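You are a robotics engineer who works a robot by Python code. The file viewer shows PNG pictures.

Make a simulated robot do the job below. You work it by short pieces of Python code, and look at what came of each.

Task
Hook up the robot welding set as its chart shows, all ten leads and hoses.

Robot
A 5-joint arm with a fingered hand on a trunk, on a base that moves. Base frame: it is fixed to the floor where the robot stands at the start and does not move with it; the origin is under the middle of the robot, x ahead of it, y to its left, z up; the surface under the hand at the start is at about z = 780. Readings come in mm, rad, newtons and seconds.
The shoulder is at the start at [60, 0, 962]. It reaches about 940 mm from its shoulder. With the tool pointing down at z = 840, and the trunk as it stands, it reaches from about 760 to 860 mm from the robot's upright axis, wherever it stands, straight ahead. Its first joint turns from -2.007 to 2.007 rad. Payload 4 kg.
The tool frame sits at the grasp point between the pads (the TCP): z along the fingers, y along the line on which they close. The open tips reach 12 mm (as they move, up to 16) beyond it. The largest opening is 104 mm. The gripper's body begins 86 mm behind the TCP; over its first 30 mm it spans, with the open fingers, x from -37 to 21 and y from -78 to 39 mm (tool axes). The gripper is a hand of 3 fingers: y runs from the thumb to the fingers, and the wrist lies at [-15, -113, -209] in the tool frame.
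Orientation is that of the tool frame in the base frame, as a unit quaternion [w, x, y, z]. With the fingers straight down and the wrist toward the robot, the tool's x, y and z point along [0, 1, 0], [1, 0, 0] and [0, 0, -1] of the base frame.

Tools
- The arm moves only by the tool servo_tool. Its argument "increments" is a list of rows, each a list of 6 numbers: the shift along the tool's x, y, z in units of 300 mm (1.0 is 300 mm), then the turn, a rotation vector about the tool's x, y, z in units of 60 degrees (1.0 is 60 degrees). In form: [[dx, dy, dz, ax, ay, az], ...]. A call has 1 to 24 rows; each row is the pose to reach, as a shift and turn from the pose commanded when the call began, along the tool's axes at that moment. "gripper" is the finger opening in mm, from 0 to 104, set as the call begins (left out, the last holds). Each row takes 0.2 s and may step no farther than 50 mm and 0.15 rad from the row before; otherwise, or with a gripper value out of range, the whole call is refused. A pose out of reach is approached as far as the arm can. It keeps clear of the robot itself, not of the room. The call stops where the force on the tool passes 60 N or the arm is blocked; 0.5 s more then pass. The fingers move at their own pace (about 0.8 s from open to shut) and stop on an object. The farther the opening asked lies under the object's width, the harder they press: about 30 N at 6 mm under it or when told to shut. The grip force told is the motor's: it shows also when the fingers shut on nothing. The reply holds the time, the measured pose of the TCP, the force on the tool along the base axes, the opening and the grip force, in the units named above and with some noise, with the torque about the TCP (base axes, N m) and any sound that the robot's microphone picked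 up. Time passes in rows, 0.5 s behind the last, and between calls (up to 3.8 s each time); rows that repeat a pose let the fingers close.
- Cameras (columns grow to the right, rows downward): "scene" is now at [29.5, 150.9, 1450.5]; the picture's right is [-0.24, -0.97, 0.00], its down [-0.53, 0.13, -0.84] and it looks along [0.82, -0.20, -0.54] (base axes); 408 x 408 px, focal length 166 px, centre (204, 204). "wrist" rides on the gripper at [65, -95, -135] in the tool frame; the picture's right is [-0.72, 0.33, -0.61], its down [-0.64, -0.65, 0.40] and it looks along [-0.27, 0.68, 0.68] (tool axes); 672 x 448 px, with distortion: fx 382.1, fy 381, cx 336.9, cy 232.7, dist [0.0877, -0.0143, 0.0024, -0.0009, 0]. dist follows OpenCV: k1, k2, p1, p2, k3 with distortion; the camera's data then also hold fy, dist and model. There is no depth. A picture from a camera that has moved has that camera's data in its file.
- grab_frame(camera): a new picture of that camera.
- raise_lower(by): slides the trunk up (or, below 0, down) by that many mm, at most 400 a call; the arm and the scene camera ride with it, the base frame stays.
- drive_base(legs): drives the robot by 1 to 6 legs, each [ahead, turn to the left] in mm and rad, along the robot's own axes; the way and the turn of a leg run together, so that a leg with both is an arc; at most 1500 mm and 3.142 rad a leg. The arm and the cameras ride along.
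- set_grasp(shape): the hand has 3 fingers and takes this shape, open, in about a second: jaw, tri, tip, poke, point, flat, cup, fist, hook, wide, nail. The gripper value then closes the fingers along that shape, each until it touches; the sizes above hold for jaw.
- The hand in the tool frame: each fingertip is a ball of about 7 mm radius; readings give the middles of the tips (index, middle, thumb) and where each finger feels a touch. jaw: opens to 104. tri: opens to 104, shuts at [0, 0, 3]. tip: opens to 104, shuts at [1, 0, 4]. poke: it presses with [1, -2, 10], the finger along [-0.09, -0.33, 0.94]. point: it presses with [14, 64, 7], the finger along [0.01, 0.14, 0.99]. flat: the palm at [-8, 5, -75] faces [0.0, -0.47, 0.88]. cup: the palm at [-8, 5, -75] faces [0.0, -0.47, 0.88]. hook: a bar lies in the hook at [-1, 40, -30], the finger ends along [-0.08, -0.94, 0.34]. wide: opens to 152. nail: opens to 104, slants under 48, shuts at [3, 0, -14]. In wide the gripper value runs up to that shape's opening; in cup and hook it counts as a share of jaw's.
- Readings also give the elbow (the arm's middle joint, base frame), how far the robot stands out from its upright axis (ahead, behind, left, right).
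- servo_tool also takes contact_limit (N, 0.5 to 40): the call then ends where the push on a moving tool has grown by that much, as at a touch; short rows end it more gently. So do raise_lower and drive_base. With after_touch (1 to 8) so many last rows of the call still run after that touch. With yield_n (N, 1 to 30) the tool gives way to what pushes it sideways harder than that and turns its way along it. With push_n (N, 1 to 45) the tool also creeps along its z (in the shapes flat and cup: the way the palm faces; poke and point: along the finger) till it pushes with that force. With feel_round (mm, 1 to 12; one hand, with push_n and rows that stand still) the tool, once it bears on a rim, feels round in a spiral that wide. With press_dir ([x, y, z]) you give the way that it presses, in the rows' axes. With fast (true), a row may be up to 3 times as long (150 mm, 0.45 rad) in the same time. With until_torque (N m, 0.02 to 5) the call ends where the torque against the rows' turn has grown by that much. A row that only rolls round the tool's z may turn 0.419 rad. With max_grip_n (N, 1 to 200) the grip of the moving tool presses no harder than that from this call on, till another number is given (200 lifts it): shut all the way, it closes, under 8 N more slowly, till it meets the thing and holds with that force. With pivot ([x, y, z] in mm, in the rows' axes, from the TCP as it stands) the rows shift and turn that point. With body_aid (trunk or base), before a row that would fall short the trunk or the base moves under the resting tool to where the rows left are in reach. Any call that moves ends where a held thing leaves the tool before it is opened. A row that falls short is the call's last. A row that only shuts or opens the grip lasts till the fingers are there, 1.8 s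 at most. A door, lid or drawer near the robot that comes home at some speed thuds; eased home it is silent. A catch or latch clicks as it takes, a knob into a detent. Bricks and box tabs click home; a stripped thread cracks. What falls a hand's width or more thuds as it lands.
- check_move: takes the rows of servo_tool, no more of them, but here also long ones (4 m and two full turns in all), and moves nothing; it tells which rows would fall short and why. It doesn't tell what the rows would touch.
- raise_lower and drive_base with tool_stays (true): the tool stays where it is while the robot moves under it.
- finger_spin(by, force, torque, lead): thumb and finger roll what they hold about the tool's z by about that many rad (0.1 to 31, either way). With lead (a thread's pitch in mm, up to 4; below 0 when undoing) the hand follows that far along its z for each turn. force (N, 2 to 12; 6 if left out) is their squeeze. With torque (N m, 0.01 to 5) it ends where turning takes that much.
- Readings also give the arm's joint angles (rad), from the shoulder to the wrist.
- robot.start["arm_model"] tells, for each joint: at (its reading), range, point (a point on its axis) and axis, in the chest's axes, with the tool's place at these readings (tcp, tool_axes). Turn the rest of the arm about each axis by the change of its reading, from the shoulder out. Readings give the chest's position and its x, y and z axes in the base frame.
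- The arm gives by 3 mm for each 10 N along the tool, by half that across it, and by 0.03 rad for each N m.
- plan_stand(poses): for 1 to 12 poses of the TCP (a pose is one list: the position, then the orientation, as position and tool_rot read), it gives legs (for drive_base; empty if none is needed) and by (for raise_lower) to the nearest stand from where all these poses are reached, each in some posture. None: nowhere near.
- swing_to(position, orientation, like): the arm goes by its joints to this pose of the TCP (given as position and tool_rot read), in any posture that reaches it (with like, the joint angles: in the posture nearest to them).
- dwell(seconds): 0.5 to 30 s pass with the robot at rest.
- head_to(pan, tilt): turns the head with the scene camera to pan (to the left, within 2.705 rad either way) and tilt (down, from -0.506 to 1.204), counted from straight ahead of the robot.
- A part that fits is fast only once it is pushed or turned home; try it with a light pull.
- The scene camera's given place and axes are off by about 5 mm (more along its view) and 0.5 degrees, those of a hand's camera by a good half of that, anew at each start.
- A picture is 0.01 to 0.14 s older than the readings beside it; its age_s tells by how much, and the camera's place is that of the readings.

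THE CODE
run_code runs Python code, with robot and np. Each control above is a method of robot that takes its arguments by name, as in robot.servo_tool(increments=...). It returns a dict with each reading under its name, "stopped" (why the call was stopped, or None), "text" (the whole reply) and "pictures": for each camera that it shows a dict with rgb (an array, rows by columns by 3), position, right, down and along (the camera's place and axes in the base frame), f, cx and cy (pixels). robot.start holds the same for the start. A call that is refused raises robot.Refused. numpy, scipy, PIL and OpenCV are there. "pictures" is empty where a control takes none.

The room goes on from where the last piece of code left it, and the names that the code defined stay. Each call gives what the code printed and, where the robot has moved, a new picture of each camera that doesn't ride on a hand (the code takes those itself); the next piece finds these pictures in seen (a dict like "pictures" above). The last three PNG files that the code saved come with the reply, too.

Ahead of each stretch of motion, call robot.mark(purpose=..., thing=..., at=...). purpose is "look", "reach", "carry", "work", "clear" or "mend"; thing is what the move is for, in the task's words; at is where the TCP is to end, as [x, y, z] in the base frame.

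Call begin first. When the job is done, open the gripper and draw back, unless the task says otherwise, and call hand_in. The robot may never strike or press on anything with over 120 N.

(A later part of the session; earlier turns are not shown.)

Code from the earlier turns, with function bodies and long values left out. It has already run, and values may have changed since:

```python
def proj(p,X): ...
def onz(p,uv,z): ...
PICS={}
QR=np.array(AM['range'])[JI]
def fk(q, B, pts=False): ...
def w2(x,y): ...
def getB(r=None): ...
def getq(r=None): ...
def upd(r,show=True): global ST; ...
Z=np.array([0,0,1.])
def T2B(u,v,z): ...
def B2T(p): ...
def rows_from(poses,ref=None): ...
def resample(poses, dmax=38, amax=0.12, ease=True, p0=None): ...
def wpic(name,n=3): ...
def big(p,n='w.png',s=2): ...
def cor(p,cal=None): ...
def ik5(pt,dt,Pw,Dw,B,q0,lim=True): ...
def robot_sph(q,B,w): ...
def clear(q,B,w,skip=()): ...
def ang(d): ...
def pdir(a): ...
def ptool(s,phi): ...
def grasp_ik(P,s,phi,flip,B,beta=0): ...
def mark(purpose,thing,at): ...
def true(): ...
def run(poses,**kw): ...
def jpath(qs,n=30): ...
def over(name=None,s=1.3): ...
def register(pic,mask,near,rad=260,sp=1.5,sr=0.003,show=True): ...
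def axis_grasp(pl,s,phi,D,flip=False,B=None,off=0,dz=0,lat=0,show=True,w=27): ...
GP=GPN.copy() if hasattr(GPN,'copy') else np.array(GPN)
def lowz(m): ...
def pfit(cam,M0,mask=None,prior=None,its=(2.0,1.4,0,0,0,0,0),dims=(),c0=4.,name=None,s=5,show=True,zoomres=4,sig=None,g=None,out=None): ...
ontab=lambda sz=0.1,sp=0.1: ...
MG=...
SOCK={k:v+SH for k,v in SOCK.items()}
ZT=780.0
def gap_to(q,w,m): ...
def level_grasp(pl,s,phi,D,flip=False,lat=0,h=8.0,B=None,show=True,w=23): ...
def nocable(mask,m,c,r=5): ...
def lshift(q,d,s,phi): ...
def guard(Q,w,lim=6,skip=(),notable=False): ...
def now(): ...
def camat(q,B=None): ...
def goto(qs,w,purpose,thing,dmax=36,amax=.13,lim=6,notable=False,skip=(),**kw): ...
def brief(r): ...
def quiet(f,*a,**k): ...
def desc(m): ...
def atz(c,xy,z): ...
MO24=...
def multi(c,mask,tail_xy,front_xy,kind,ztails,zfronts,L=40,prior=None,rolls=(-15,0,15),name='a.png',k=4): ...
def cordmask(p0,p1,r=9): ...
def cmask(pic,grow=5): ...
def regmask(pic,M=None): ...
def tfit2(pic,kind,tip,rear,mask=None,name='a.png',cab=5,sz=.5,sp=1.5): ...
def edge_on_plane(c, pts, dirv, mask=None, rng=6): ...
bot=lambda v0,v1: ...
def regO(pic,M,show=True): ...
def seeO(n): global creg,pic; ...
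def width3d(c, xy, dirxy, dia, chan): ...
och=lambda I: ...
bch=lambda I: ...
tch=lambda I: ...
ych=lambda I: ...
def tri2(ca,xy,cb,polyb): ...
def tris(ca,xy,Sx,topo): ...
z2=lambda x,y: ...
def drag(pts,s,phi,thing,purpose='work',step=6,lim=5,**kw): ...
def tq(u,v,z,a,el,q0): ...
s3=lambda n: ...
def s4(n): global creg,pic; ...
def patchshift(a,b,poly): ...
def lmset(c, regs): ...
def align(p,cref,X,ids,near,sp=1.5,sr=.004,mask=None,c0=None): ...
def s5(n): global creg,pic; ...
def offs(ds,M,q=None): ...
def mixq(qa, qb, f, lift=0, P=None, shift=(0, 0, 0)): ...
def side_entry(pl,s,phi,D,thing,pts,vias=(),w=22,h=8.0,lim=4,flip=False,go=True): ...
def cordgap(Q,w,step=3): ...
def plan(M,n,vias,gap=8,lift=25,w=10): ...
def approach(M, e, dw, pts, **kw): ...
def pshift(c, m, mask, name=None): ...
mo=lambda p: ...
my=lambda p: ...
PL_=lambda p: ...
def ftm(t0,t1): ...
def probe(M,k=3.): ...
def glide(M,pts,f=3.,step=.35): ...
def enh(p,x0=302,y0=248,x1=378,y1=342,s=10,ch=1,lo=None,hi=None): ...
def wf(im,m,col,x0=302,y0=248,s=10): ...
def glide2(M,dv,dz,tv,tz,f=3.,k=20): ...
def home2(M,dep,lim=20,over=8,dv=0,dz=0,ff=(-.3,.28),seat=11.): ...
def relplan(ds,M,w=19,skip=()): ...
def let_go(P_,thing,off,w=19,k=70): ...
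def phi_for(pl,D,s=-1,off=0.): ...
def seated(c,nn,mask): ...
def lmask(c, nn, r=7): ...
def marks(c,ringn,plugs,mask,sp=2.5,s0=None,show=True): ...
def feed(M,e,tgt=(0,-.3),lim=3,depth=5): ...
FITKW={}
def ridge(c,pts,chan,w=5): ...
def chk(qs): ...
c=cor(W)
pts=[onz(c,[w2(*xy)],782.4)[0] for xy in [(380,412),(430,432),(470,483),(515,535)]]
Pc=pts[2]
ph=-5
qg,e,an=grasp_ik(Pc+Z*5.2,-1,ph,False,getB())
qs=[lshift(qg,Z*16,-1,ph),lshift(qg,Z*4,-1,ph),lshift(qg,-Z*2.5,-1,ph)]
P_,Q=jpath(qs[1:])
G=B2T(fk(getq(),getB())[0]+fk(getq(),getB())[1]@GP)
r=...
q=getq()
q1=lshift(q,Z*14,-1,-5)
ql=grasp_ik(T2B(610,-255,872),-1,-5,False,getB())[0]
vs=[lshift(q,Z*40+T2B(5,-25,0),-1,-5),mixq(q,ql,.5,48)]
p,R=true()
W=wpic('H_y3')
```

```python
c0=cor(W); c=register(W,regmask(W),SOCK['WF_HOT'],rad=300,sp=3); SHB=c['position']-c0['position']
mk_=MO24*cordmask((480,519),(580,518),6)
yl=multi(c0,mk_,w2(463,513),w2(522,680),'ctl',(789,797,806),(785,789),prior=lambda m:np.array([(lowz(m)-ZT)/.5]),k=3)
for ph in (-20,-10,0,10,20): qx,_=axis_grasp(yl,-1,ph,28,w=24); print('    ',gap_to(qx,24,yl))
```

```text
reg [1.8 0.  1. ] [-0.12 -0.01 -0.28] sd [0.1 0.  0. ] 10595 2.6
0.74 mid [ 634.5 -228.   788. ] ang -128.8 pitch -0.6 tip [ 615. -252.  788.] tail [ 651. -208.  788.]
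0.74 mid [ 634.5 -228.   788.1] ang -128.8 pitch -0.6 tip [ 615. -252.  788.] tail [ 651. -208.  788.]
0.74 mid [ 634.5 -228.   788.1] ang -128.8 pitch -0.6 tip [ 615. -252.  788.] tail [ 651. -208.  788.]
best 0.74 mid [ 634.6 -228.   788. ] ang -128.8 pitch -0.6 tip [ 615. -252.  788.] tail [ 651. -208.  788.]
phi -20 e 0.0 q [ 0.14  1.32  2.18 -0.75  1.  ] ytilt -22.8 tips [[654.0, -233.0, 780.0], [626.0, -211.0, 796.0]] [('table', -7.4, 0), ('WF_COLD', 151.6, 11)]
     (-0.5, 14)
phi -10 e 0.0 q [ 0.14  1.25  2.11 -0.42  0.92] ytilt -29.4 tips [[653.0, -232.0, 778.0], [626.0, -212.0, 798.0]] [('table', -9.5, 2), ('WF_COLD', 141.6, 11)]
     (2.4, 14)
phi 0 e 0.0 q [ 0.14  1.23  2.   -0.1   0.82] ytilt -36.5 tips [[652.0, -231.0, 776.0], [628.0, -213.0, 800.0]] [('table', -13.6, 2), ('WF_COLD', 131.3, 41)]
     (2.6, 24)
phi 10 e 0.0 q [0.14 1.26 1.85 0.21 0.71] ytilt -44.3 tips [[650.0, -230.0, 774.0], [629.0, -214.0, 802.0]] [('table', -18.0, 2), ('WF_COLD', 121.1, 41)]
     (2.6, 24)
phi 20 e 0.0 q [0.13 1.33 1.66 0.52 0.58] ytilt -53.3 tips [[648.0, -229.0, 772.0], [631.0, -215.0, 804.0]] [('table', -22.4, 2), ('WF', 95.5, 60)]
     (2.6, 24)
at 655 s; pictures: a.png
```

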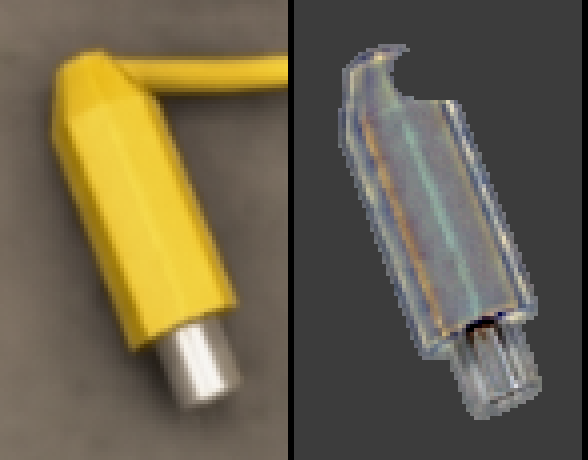

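```python
ph=-9; B=getB(); la=np.cross(Z,yl[1]*[1,1,0]); th0=yl[0]-yl[1]*5-la*18.5; th0[2]=789.8; TH_=np.array([2.2,-20.5,-14.7])
def thq(P,q0=None): return ik5(TH_,ptool(-1,ph)[1],P,Z,getB(),getq() if q0 is None else q0)[0]
qa=thq(th0); print(gap_to(qa,24,yl),ang(fk(qa,B)[1]@ptool(-1,ph)[0]),clear(qa,B,24)['table'])
qs=[thq(th0+Z*18),thq(th0+Z*1),thq(th0+pdir(-30)*6),thq(th0+pdir(-30)*12+pdir(-10)*10.5)]
print([B2T(robot_sph(qs[-1],B,24)[i,:3]).round(0).tolist() for i in (0,2,19,24)])
P_,Q=jpath(qs[:1]); guard(Q,24,5); mark('work','yellow plug, turn it on the table',fk(qs[-1],B)[0]); run(resample(P_,20,.1),gripper=24)
P_,Q=jpath(qs[1:]); r=run(resample(P_,4.5,.05),contact_limit=4)
W=wpic('H_y4'); big(W)
```

```text
(-2.0, 0) -93.01715651587425 (np.float64(1.161704330798102), 0)
[[671.0, -239.0, 789.0], [683.0, -239.0, 796.0], [677.0, -256.0, 805.0], [633.0, -236.0, 790.0]]
path [('table', 19.2, (0, 30)), ('WF_COLD', 153.9, (6, 30)), ('WF_HOT', 171.1, (6, 30))]
t 656.3 stop None T [ 629.2 -231.3  791.4] F [0.3 0.2 0.3] w 22.9 ff 0.0 q [ 0.14  1.35  2.28 -1.14  0.25]
t 658.9 stop None T [ 652.  -236.8  775.2] F [-0.7 -0.1 -0.2] w 24.4 ff 0.0 q [ 0.16  1.38  2.2  -1.1   0.26]
at 659 s; pictures: scene, w.png
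```

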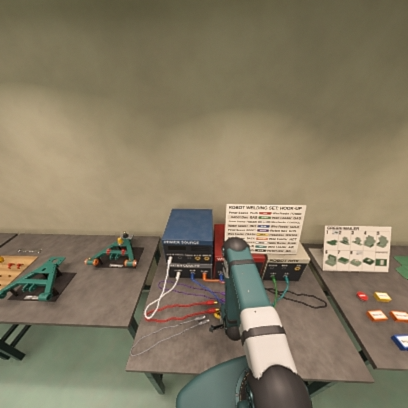

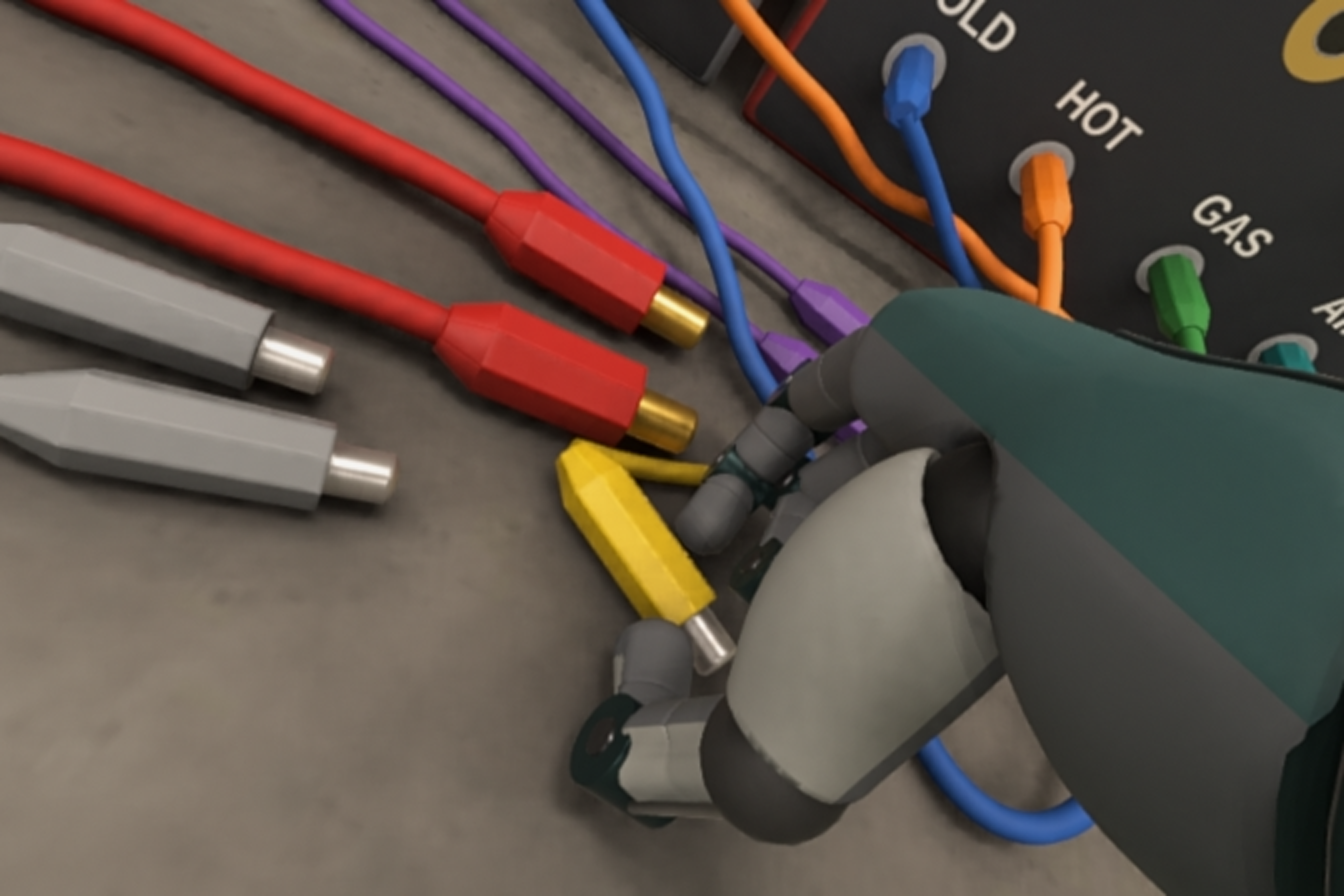

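```python
c0=cor(W); yl=tfit2(W,'ctl',(717,663),(578,446),mask=MO24*cordmask((610,455),(700,473),6),sz=.6,sp=4)
rB=tfit2(W,'pow',(690,432),(443,330),name=None)
for ph in (-22,-18,-14):
    qx=level_grasp(yl,-1,ph,27,w=22); print(gap_to(qx,22,rB),clear(qx,getB(),22)['table'])
print([atz(c0,xy,783.5) for xy in [(640,465),(700,473)]])
```

```text
0.81 mid [ 656.3 -223.4  788.9] ang -119.8 pitch -0.4 tip [ 641. -251.  789.] tail [ 669. -201.  789.]
0.66 mid [ 686.6 -187.9  790.6] ang -77.6 pitch -0.2 tip [ 695. -225.  790.] tail [ 681. -163.  791.]
phi -22 e 0.0 off 12.2 q [ 0.13  1.44  2.16 -1.2   0.59] own (0.1, 14) [('WF_COLD', 129.6, 6), ('WF_HOT', 147.9, 6)]
(-5.2, 2) (np.float64(1.4221202194255511), 0)
phi -18 e 0.0 off 16.6 q [ 0.13  1.42  2.17 -1.15  0.5 ] own (0.7, 24) [('WF_COLD', 128.4, 6), ('WF_HOT', 148.7, 6)]
(-6.4, 2) (np.float64(1.390507008849454), 0)
phi -14 e 0.0 off 21.4 q [ 0.12  1.39  2.17 -1.1   0.39] own (0.3, 24) [('WF_COLD', 127.9, 6), ('WF_HOT', 148.1, 36)]
(-6.9, 2) (np.float64(1.3607588742263488), 0)
[(np.float64(682.0), np.float64(-219.0), np.float64(784.0)), (np.float64(691.0), np.float64(-234.0), np.float64(784.0))]
at 659 s; pictures: a.png
```

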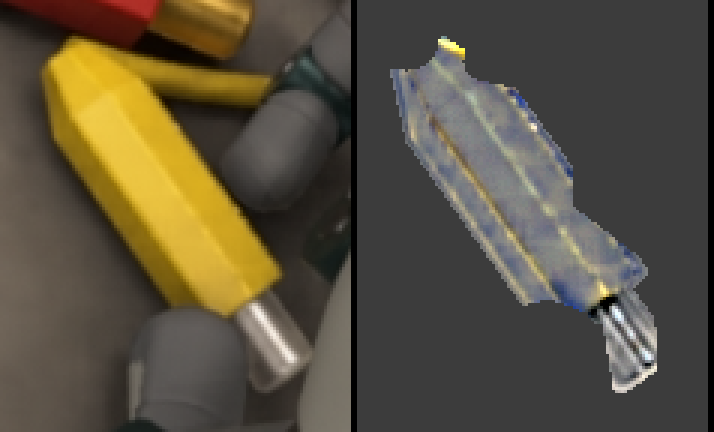

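```python
q=getq(); G=fk(q,B)[0]+fk(q,B)[1]@GP; tgt=yl[0]-yl[1]*14; sh=(tgt-G)*[1,1,0]; print(B2T(sh))
mark('mend','yellow plug',fk(q,B)[0]+sh); p0,R0=fk(q,B)
r=upd(robot.servo_tool(increments=rows_from([fk(lshift(q,sh*f,-1,-9),B) for f in (.5,1)],(p0,R0))),False)
r=upd(robot.servo_tool(increments=[[0]*6]*3,gripper=2,max_grip_n=12),False); brief(r)
W=wpic('H_y5'); big(W)
```

```text
[2.617 7.559 0.   ]
t 661.9 stop None T [ 653.5 -228.7  776. ] F [ 0.6 -0.4  1. ] w 11.3 ff 12.1 q [ 0.14  1.38  2.19 -1.09  0.26]
    touch: [[5.0, 8.2, -13.5], -, [1.1, -9.2, -16.3]]
at 662 s; pictures: scene, w.png
```

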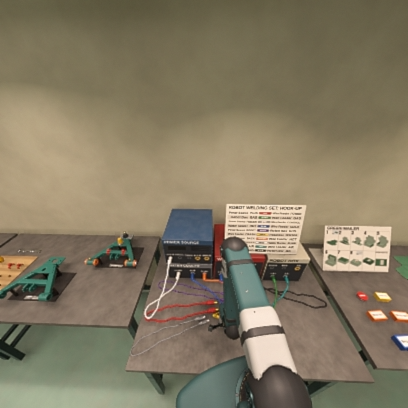

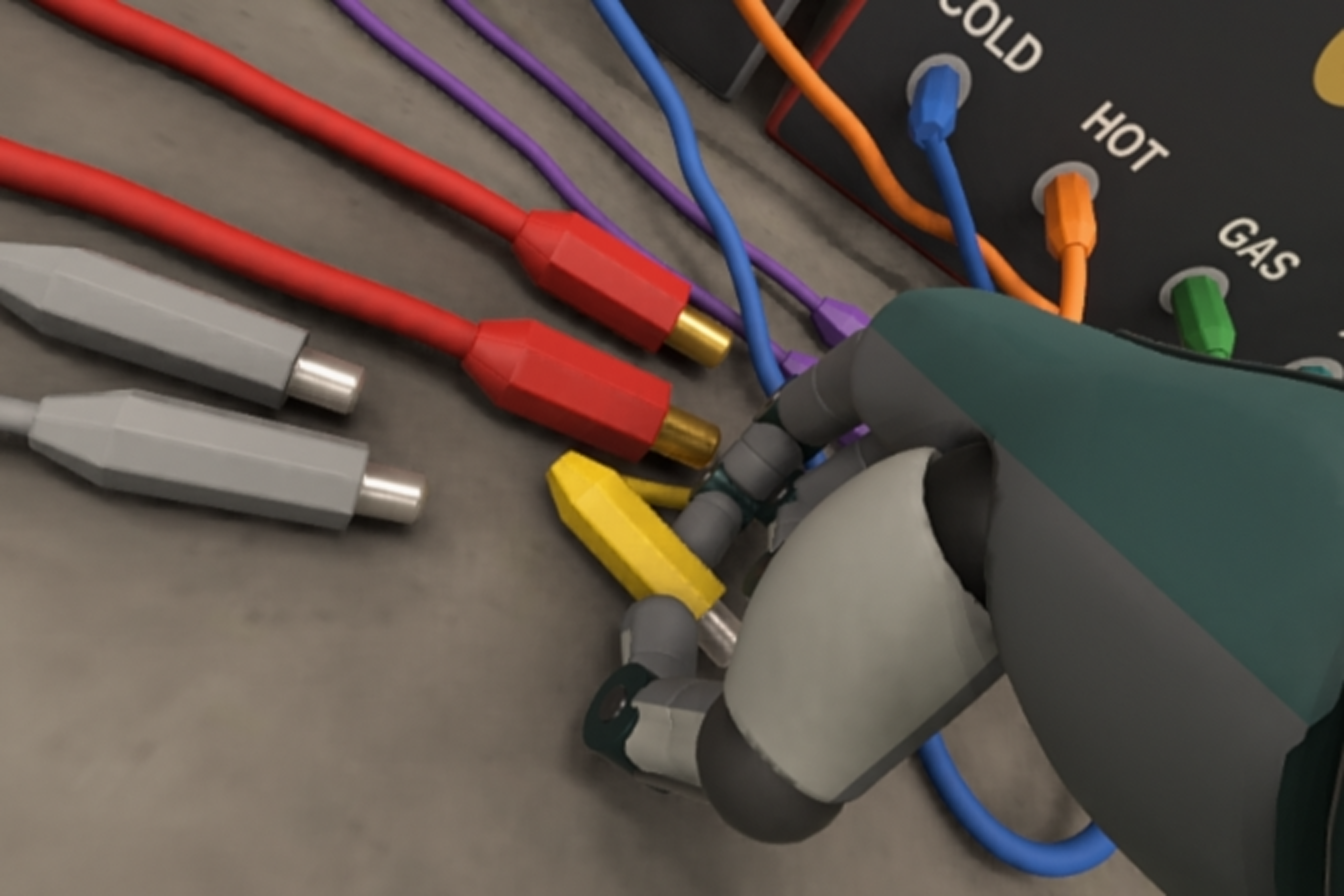

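```python
m=quiet(pfit,cor(W),yl,MG*cordmask((630,487),(690,497),6),its=(2,1.4,1,0,0,0),prior=ontab(1,4),show=False)[0]; print(desc(m))
G=B2T(fk(getq(),B)[0]+fk(getq(),B)[1]@GP); z0=G[2]
r=drag([(635,-232,z0+5),(590,-268,z0+7),(556,-328,z0+4),(552,-340,z0-1)],-1,[-9,-6,2,3],'yellow plug',purpose='carry',step=12,lim=0,g=-3)
W=wpic('H_y6'); big(W)
```

```text
mid [ 660. -224.  785.] ang -123.1 pitch 5.9 tip [ 643. -250.  788.] tail [ 674. -202.  782.]
path [('table', 1.7, (0, 120)), ('WF_COLD', 137.7, (6, 0)), ('WF_HOT', 151.0, (36, 0))]
t 665.4 stop None T [ 553.3 -343.6  775. ] F [0.2 0.  0.6] w 9.7 ff 11.9 q [ 0.5   1.51  2.37 -1.39 -0.09]
    touch: [[3.0, 5.7, -14.4], -, [1.0, -9.1, -13.5]]
at 665 s; pictures: scene, w.png
```

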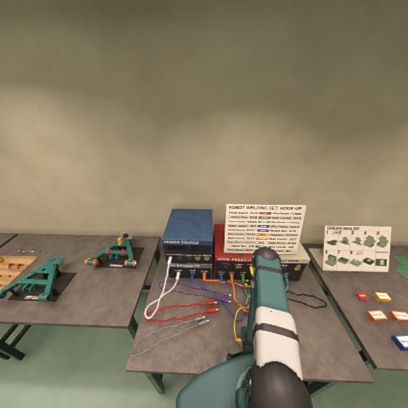

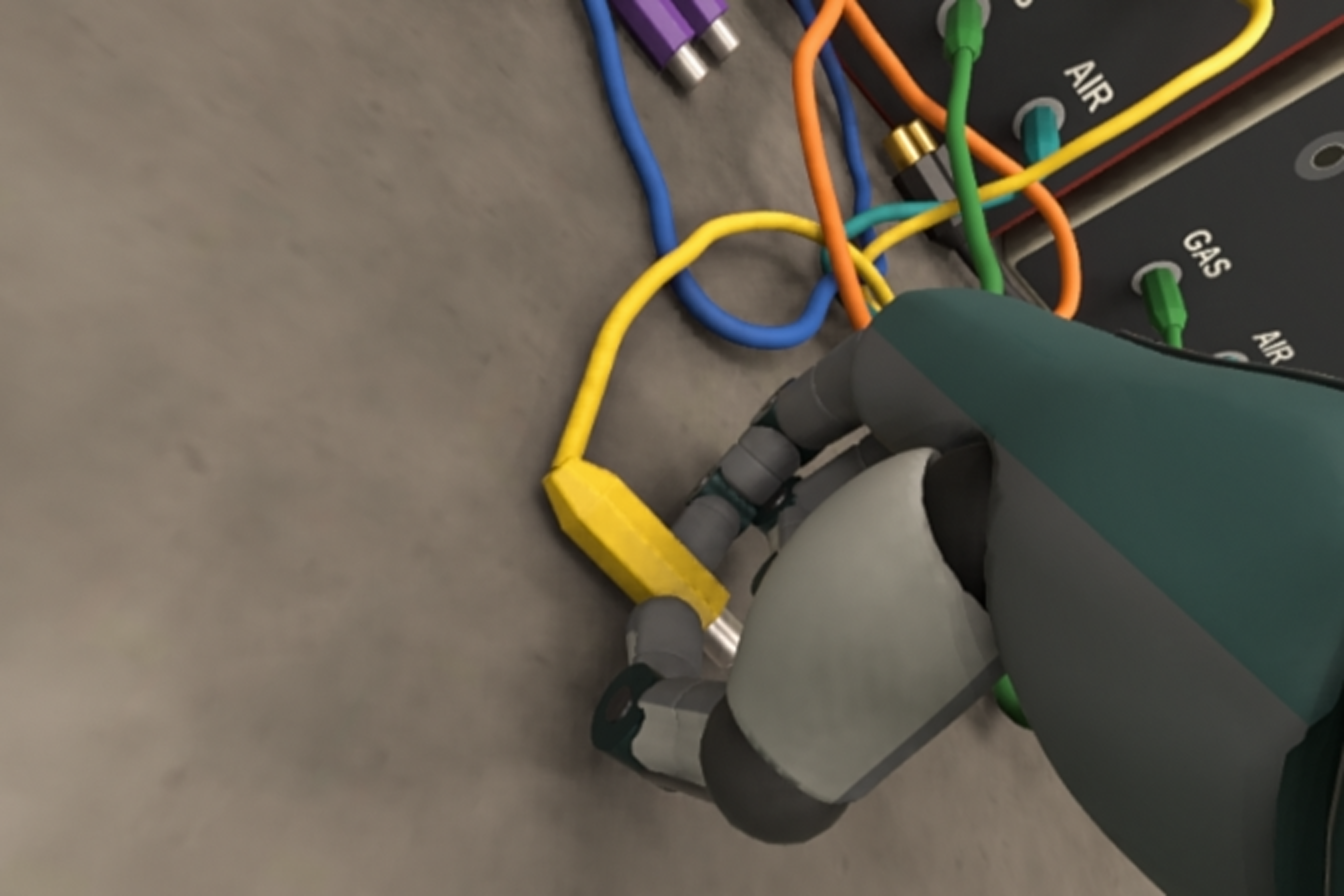

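```python
c0=cor(W); yl=tfit2(W,'ctl',(738,660),(560,472),mask=MG*cordmask((568,458),(590,400),6),sz=.7,sp=3,name=None)
ph=phi_for(yl,27.5,off=0); qg=level_grasp(yl,-1,ph,27.5,w=24,h=8.3); q=getq()
mark('reach','yellow plug',fk(qg,B)[0]); P_,Q=jpath([lshift(qg,Z*1.0,-1,ph)]); p,R=true()
run([(p,R),(p+Z*.8,R)]+[(a+Z*.6,b) for a,b in resample(P_,6,.07)],gripper=24)
W=wpic('H_y7'); big(W)
def inview(W,pl,mask,sz=.7,sp=2):
    c=cor(W); m,cost=pfit(c,pl,mask,prior=ontab(sz,sp),its=(2.5,2,1.4,1,0,0,0),show=False,name='a.png',s=4,**FITKW); p,R=true(); Ct=R.T@(m[0]-p); dt=R.T@m[1]
    print(round(cost,2),desc(m),'D',round((Ct-GP)@dt,1),'axis',(Ct-dt*((Ct-GP)@dt)).round(1),'yaw',np.degrees(dt[1]).round(1)); return m
yl=inview(W,yl,nocable(MO24,yl,cor(W),6))
```

```text
0.66 mid [ 556.5 -327.6  790. ] ang -105.0 pitch 2.6 tip [ 548. -358.  791.] tail [ 563. -303.  789.]
phi -4.5142381614532185 e 0.0 off -0.0 q [ 0.45  1.52  2.36 -1.38  0.13] own (2.6, 24) [('WF_HOT', 227.3, 6), ('WF_GAS', 232.4, 6)]
t 667.8 stop None T [ 556.3 -321.4  774.6] F [-0.4  0.3 -0.1] w 25.1 ff 0.0 q [ 0.44  1.52  2.36 -1.38  0.13]
0.18 mid [ 555.3 -326.2  787.7] ang -105.3 pitch 0.2 tip [ 547. -356.  788.] tail [ 562. -301.  788.] D 25.4 axis [  2.1  -1.  -13.2] yaw -0.2
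at 668 s; pictures: scene, w.png, a.png
```

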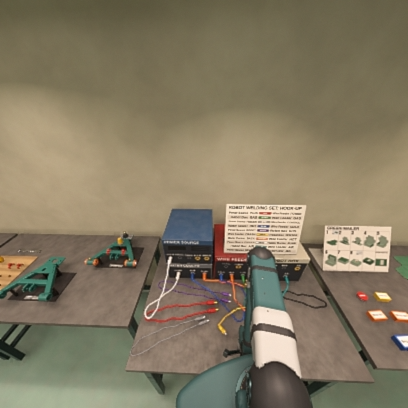

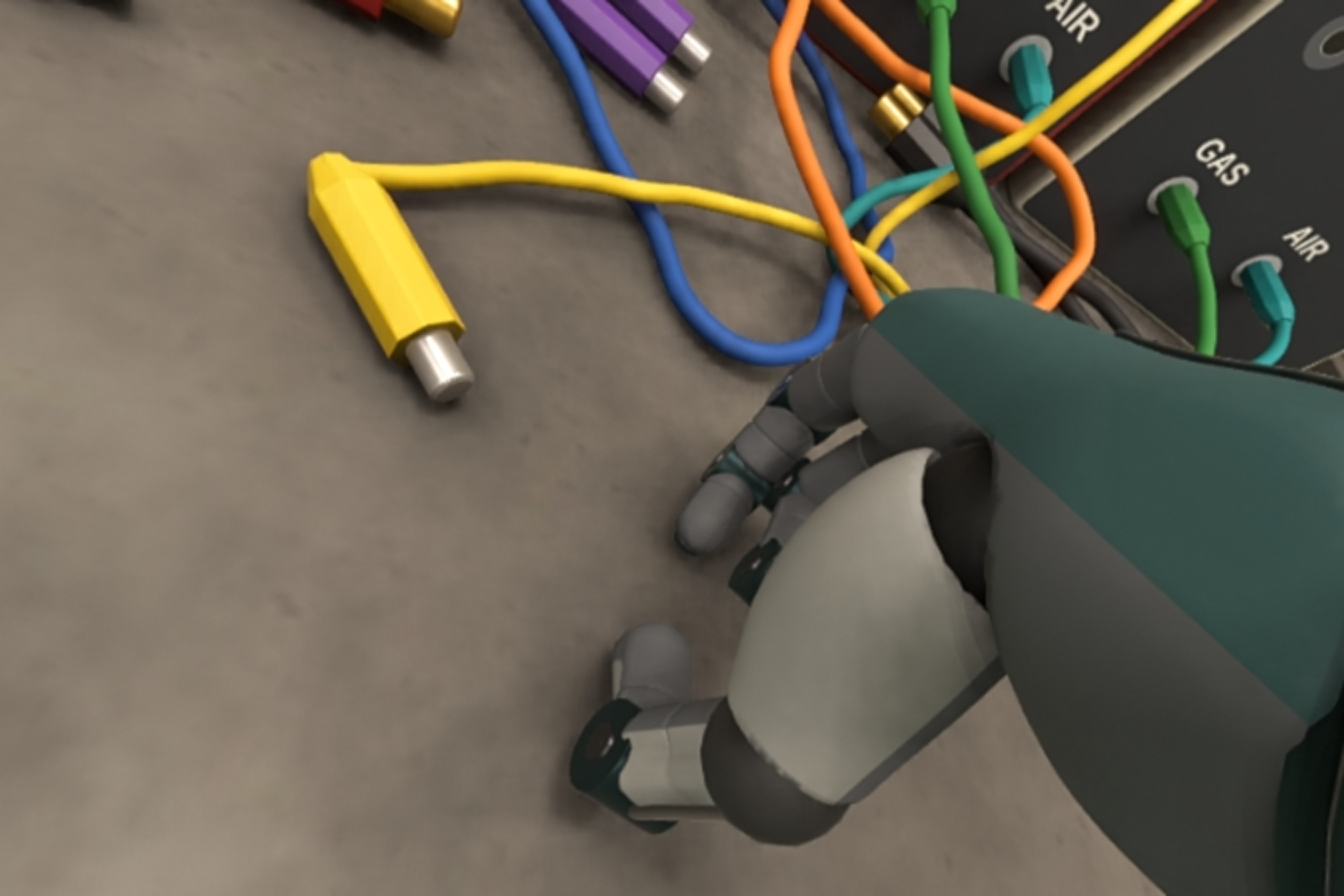

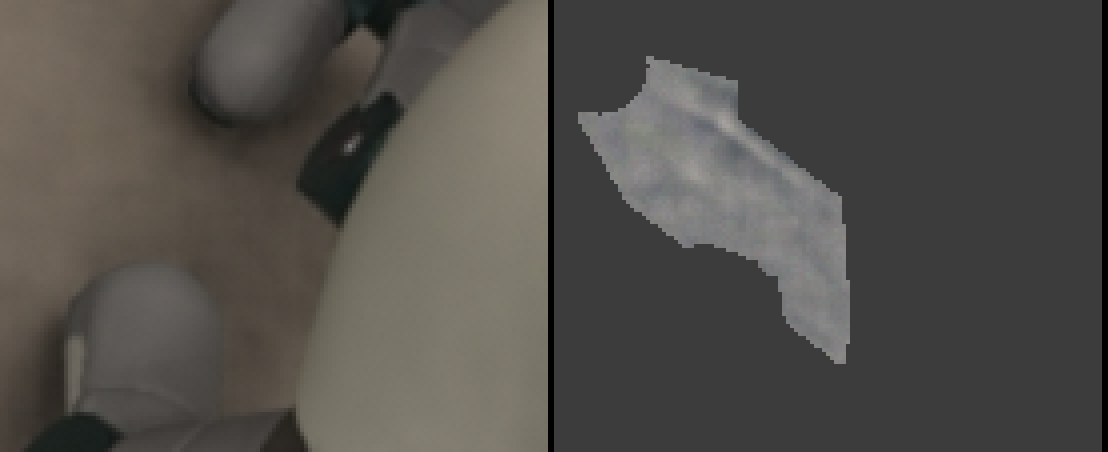

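```python
c0=cor(W); mk_=MO24*cordmask((365,175),(480,172),7)
yl=multi(c0,mk_,w2(325,160),w2(450,395),'ctl',(789,797),(785,789),prior=lambda m:np.array([(lowz(m)-ZT)/.5]),k=2)
P=yl[0]-yl[1]*27
for s_,fl in ((1,True),(-1,False)):
  for ph in (-25,0,15,25,35,45,55):
    qx,e,an=grasp_ik(P,s_,ph,fl,B); print(s_,fl,ph,round(e,1),round(an),qx.round(2),round(clear(qx,B,22)['table'][0],1))
print(QR)
cH=cor(PICS['H_y6']); print([(width3d(c0,xy,(1,.1),5.5,ych),atz(c0,xy,790)) for xy in [(420,177),(520,172),(620,186),(720,205)]])
```

```text
0.82 mid [ 602.6 -236.6  788. ] ang -134.6 pitch -0.2 tip [ 581. -259.  788.] tail [ 621. -218.  788.]
0.82 mid [ 602.5 -236.6  788. ] ang -134.6 pitch -0.2 tip [ 581. -259.  788.] tail [ 621. -218.  788.]
best 0.82 mid [ 602.6 -236.6  788. ] ang -134.6 pitch -0.1 tip [ 581. -259.  788.] tail [ 621. -218.  788.]
1 True -25 0.0 -48 [0.06 1.39 1.59 0.93 2.48] -0.1
1 True 0 26.9 -67 [0.01 1.34 1.7  0.75 2.99] -0.2
1 True 15 0.0 -90 [-0.04  1.39  1.6   0.84 -2.72] 0.1
1 True 25 0.0 -100 [-0.05  1.44  1.5   0.96 -2.48] 0.1
1 True 35 0.0 -108 [-0.05  1.52  1.36  1.12 -2.28] 0.2
1 True 45 0.0 -114 [-0.05  1.62  1.19  1.3  -2.11] 0.2
1 True 55 0.0 -118 [-0.05  1.74  0.99  1.51 -1.97] -2.5
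-1 False -25 0.0 -112 [ 0.15  1.54  2.25 -1.41  0.66] 0.1
-1 False 0 0.0 -80 [ 0.11  1.42  2.27 -1.18  0.  ] -0.0
-1 False 15 0.0 -59 [ 0.07  1.43  2.27 -1.24 -0.42] -0.1
-1 False 25 0.0 -47 [ 0.04  1.47  2.26 -1.36 -0.66] -0.1
-1 False 35 0.0 -38 [ 0.02  1.54  2.25 -1.51 -0.86] -0.1
-1 False 45 0.0 -31 [ 0.01  1.63  2.21 -1.67 -1.03] -0.1
-1 False 55 0.0 -26 [-0.01  1.73  2.15 -1.84 -1.17] -0.1
[[-1.955  1.955]
 [-0.314  2.705]
 [ 0.035  2.566]
 [-2.007  2.007]
 [-3.002  3.002]]
[((array([ 613., -235.,  805.]), np.float64(14.1)), (np.float64(632.0), np.float64(-234.0), np.float64(790.0))), ((array([ 638., -253.,  802.]), np.float64(12.4)), (np.float64(654.0), np.float64(-254.0), np.float64(790.0))), ((array([ 653., -277.,  804.]), np.float64(11.3)), (np.float64(674.0), np.float64(-281.0), np.float64(790.0))), ((array([ 663., -303.,  811.]), np.float64(10.7)), (np.float64(697.0), np.float64(-315.0), np.float64(790.0)))]
at 668 s; pictures: a.png
```

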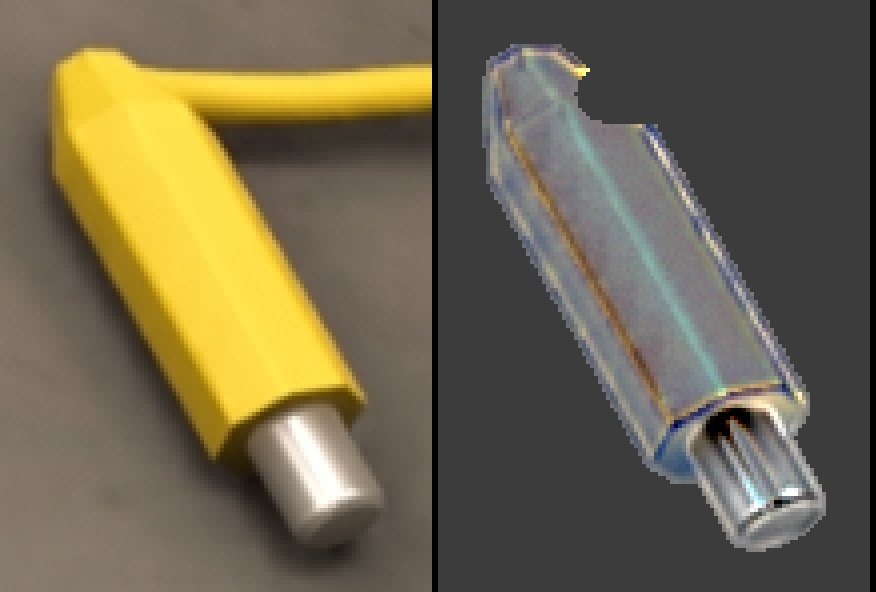

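```python
import inspect,types
print(now())
fs=[k for k,v in globals().items() if isinstance(v,types.FunctionType) and v.__module__ in ('__main__',None,'builtins') or (isinstance(v,types.FunctionType) and v.__globals__ is globals())]
print(len(fs)); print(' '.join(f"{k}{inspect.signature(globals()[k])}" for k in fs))
```

```text
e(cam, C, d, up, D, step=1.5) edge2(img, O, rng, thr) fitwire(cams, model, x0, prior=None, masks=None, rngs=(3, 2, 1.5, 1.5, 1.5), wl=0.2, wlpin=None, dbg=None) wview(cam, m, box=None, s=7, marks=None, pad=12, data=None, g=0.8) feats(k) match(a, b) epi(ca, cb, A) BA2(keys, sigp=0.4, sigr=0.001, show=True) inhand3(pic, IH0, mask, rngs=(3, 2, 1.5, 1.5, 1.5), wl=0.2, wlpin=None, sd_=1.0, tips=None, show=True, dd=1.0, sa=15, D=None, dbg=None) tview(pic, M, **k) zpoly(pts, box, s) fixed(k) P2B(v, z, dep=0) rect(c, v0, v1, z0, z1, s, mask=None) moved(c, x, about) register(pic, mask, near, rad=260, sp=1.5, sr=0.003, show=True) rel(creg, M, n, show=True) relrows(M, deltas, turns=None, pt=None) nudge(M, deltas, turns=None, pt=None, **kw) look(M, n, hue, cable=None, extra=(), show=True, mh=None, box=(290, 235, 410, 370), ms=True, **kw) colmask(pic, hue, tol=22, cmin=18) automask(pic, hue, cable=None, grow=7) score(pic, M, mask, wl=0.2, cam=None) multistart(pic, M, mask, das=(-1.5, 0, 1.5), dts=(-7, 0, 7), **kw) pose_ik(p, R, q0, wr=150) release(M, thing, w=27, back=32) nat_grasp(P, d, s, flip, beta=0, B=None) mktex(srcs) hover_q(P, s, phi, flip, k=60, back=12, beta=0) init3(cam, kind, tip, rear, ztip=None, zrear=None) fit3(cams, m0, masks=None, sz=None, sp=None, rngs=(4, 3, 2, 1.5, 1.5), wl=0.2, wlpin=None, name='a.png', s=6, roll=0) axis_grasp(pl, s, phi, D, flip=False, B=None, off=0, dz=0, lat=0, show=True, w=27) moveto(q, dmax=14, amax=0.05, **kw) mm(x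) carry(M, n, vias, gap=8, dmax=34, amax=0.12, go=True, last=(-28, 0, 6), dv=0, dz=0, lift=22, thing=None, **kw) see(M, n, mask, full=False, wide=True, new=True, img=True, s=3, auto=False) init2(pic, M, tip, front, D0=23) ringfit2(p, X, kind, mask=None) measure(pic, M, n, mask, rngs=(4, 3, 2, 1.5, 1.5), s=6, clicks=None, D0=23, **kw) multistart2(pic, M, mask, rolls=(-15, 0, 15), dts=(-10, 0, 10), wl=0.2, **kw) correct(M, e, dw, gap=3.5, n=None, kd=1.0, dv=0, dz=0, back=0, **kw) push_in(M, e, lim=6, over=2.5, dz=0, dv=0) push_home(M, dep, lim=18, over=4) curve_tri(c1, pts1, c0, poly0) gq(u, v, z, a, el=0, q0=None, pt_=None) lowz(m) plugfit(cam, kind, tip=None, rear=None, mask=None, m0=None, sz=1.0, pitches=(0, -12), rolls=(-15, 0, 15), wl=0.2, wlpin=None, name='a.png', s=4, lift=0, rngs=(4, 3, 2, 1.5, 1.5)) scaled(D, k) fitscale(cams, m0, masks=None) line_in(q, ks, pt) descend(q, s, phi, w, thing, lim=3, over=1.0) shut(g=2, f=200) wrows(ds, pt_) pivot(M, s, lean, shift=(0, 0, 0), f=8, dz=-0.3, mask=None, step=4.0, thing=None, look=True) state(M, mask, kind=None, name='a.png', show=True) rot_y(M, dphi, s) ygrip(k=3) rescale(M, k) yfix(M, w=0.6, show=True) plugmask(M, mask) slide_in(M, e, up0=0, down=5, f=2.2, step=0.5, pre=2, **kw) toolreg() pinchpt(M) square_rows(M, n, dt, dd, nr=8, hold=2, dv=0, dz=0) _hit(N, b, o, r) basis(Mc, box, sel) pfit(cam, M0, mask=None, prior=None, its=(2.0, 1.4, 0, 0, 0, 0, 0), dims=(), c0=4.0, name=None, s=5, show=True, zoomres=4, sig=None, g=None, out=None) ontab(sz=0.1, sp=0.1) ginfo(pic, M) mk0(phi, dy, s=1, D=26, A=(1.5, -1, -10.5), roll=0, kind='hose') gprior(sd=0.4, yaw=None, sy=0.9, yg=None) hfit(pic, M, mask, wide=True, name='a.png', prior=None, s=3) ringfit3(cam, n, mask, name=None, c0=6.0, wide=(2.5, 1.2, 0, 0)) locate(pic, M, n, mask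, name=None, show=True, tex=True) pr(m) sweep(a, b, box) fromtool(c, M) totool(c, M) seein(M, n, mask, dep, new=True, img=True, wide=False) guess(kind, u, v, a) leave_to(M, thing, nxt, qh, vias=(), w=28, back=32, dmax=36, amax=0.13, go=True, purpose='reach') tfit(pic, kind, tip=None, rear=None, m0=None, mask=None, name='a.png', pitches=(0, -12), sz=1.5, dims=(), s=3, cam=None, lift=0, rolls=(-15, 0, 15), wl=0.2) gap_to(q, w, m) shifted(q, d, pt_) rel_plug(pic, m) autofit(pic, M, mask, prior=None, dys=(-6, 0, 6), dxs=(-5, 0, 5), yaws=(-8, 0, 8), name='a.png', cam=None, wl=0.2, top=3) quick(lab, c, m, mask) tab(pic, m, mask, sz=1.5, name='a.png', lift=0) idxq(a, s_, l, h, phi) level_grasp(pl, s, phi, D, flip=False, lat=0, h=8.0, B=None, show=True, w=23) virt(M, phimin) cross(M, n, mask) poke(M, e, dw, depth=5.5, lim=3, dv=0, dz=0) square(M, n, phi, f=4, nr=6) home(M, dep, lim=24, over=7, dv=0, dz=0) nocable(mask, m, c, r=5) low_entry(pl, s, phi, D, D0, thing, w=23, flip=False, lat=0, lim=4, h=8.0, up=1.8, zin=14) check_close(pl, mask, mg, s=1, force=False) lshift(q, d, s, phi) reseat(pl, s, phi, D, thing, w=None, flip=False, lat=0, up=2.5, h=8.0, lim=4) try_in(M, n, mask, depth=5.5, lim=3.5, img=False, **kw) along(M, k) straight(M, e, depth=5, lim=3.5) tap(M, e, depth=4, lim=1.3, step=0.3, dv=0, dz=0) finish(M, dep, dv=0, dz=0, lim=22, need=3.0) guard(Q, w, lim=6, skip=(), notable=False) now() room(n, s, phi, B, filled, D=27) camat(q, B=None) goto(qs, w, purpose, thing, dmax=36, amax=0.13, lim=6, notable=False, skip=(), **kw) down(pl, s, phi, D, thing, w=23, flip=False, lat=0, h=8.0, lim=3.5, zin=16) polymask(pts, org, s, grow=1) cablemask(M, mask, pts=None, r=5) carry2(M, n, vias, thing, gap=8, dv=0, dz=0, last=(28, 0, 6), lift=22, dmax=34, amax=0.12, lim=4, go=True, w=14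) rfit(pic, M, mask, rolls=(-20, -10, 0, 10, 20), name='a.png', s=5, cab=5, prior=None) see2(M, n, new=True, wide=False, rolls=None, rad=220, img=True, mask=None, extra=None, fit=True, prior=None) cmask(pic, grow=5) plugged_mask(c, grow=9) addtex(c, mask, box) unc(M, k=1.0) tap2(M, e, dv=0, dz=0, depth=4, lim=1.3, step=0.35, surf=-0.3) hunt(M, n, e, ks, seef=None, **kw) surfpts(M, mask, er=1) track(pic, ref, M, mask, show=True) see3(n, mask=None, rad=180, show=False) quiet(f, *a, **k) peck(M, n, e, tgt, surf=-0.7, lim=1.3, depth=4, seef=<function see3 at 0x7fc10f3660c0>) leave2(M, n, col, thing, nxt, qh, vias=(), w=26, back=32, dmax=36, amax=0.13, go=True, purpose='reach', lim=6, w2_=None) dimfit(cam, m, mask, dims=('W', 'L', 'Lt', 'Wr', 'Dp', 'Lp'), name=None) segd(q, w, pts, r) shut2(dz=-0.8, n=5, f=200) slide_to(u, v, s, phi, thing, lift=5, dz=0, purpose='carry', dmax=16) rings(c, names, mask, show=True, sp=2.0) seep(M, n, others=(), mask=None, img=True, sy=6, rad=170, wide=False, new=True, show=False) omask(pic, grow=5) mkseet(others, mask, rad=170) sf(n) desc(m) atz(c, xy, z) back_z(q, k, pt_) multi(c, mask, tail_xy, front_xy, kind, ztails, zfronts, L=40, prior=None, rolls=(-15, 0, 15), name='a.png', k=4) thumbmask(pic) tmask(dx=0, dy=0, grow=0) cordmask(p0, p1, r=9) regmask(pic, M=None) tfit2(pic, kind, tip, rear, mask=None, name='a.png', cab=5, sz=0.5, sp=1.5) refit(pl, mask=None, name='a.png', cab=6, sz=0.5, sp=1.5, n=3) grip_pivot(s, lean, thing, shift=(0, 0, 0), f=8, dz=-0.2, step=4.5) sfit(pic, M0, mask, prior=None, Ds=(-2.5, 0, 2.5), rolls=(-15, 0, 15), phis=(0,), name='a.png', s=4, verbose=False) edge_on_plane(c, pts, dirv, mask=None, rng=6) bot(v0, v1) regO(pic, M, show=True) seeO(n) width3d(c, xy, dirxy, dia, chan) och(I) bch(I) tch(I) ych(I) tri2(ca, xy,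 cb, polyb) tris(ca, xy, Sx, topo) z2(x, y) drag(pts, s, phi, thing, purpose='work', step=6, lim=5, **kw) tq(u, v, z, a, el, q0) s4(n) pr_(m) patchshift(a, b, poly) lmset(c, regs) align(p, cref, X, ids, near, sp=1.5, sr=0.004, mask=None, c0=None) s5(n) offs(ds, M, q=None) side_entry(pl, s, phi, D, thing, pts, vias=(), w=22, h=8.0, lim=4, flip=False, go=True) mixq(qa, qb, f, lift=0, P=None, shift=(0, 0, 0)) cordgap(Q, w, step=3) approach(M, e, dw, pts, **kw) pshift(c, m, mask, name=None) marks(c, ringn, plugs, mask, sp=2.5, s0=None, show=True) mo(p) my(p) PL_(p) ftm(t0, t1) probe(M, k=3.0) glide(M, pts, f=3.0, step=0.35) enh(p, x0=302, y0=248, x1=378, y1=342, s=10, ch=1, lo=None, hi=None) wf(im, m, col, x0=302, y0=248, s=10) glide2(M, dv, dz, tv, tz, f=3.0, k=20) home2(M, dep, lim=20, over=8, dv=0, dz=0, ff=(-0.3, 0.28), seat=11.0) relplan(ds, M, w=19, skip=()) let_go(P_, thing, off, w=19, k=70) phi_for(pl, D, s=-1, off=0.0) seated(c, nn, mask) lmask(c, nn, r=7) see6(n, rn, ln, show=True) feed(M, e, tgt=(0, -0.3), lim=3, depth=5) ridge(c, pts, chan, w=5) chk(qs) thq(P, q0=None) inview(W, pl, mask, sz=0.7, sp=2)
at 668 s; pictures: none, as the robot has not moved
```

```python
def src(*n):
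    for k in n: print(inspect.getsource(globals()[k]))
print(now())
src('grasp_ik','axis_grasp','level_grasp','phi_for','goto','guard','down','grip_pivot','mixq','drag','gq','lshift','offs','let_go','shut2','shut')
```

```text
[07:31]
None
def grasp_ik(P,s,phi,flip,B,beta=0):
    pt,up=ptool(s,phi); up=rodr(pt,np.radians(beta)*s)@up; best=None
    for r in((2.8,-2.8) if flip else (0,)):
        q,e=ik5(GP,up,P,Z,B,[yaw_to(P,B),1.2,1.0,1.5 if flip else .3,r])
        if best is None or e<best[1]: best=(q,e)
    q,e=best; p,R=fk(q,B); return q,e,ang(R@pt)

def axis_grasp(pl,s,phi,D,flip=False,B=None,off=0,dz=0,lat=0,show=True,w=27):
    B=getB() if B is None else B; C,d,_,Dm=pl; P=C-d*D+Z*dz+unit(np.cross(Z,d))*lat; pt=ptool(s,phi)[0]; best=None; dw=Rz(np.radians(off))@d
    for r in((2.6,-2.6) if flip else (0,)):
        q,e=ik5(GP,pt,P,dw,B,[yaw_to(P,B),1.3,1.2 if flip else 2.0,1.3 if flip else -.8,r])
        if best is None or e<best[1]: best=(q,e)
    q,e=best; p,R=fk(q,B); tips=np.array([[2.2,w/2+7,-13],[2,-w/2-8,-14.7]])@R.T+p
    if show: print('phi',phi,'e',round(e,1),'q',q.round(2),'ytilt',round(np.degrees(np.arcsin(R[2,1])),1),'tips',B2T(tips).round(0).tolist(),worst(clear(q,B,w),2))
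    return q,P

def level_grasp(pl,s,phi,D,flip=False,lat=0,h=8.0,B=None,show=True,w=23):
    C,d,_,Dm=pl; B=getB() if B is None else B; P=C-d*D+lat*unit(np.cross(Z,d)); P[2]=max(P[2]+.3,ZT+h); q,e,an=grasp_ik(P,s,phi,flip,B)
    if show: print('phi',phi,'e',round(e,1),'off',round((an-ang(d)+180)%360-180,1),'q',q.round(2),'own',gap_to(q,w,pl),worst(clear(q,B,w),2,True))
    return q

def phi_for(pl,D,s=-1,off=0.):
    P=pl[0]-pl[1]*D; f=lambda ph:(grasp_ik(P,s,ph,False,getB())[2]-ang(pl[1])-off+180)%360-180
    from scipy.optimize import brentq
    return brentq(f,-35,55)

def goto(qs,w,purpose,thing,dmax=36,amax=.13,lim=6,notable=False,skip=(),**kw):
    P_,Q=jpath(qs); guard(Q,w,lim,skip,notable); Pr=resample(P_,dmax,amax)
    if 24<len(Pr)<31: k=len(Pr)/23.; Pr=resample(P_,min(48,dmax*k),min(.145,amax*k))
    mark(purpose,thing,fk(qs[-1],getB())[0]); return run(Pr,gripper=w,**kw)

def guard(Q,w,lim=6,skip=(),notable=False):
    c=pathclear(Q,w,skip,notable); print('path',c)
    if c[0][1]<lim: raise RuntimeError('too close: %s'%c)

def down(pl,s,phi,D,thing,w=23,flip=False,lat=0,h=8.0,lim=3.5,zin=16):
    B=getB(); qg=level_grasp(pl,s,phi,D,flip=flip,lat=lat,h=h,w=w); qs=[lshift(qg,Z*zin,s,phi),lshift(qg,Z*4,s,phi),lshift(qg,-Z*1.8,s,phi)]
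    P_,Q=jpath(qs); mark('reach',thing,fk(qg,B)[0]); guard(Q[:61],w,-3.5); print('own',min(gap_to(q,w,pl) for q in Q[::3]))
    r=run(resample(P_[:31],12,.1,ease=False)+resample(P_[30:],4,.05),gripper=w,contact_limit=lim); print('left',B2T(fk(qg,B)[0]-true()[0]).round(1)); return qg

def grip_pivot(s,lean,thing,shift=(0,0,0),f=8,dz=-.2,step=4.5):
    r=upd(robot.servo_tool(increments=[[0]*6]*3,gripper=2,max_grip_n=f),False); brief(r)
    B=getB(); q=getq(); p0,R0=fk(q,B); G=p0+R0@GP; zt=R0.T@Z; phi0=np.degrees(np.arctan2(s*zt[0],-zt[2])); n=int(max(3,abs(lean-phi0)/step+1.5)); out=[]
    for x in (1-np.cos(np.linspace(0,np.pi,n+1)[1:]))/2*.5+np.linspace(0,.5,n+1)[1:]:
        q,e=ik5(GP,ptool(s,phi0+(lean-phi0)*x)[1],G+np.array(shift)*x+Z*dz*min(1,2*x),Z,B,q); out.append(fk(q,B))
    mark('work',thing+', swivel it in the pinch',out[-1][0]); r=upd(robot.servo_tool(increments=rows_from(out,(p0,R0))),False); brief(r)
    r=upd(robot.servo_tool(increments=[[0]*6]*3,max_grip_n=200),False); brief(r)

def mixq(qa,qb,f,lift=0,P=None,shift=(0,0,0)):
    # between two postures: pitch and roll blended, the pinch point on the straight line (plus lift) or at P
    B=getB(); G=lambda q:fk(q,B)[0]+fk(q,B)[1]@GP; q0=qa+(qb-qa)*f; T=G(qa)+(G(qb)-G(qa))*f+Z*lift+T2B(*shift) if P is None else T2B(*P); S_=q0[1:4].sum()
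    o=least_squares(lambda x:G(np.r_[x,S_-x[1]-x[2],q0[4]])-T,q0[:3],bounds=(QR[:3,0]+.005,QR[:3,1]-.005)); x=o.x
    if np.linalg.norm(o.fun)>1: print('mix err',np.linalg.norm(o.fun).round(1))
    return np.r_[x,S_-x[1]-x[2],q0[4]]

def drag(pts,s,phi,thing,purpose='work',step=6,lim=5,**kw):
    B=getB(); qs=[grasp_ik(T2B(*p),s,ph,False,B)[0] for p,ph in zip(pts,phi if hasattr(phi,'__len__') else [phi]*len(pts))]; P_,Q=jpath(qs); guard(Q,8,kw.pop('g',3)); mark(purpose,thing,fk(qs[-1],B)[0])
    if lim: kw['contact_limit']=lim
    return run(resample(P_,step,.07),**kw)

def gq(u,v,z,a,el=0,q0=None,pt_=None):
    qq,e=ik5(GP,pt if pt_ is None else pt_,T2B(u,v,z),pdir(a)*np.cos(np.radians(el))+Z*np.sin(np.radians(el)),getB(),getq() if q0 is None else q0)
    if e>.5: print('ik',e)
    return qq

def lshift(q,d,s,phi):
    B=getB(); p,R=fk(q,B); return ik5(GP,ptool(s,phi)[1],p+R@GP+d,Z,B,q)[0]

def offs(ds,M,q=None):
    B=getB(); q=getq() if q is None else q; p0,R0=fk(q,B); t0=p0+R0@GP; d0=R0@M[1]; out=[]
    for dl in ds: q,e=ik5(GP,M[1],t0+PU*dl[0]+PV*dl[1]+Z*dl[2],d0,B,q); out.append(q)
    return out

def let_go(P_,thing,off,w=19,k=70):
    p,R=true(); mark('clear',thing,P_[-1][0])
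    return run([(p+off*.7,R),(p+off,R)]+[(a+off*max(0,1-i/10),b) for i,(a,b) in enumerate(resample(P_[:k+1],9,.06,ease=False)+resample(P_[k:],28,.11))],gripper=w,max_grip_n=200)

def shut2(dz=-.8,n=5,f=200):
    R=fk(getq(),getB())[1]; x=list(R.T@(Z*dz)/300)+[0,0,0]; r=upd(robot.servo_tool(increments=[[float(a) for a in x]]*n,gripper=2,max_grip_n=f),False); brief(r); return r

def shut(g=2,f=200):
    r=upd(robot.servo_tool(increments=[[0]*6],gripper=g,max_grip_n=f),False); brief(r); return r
at 668 s; pictures: none, as the robot has not moved
```

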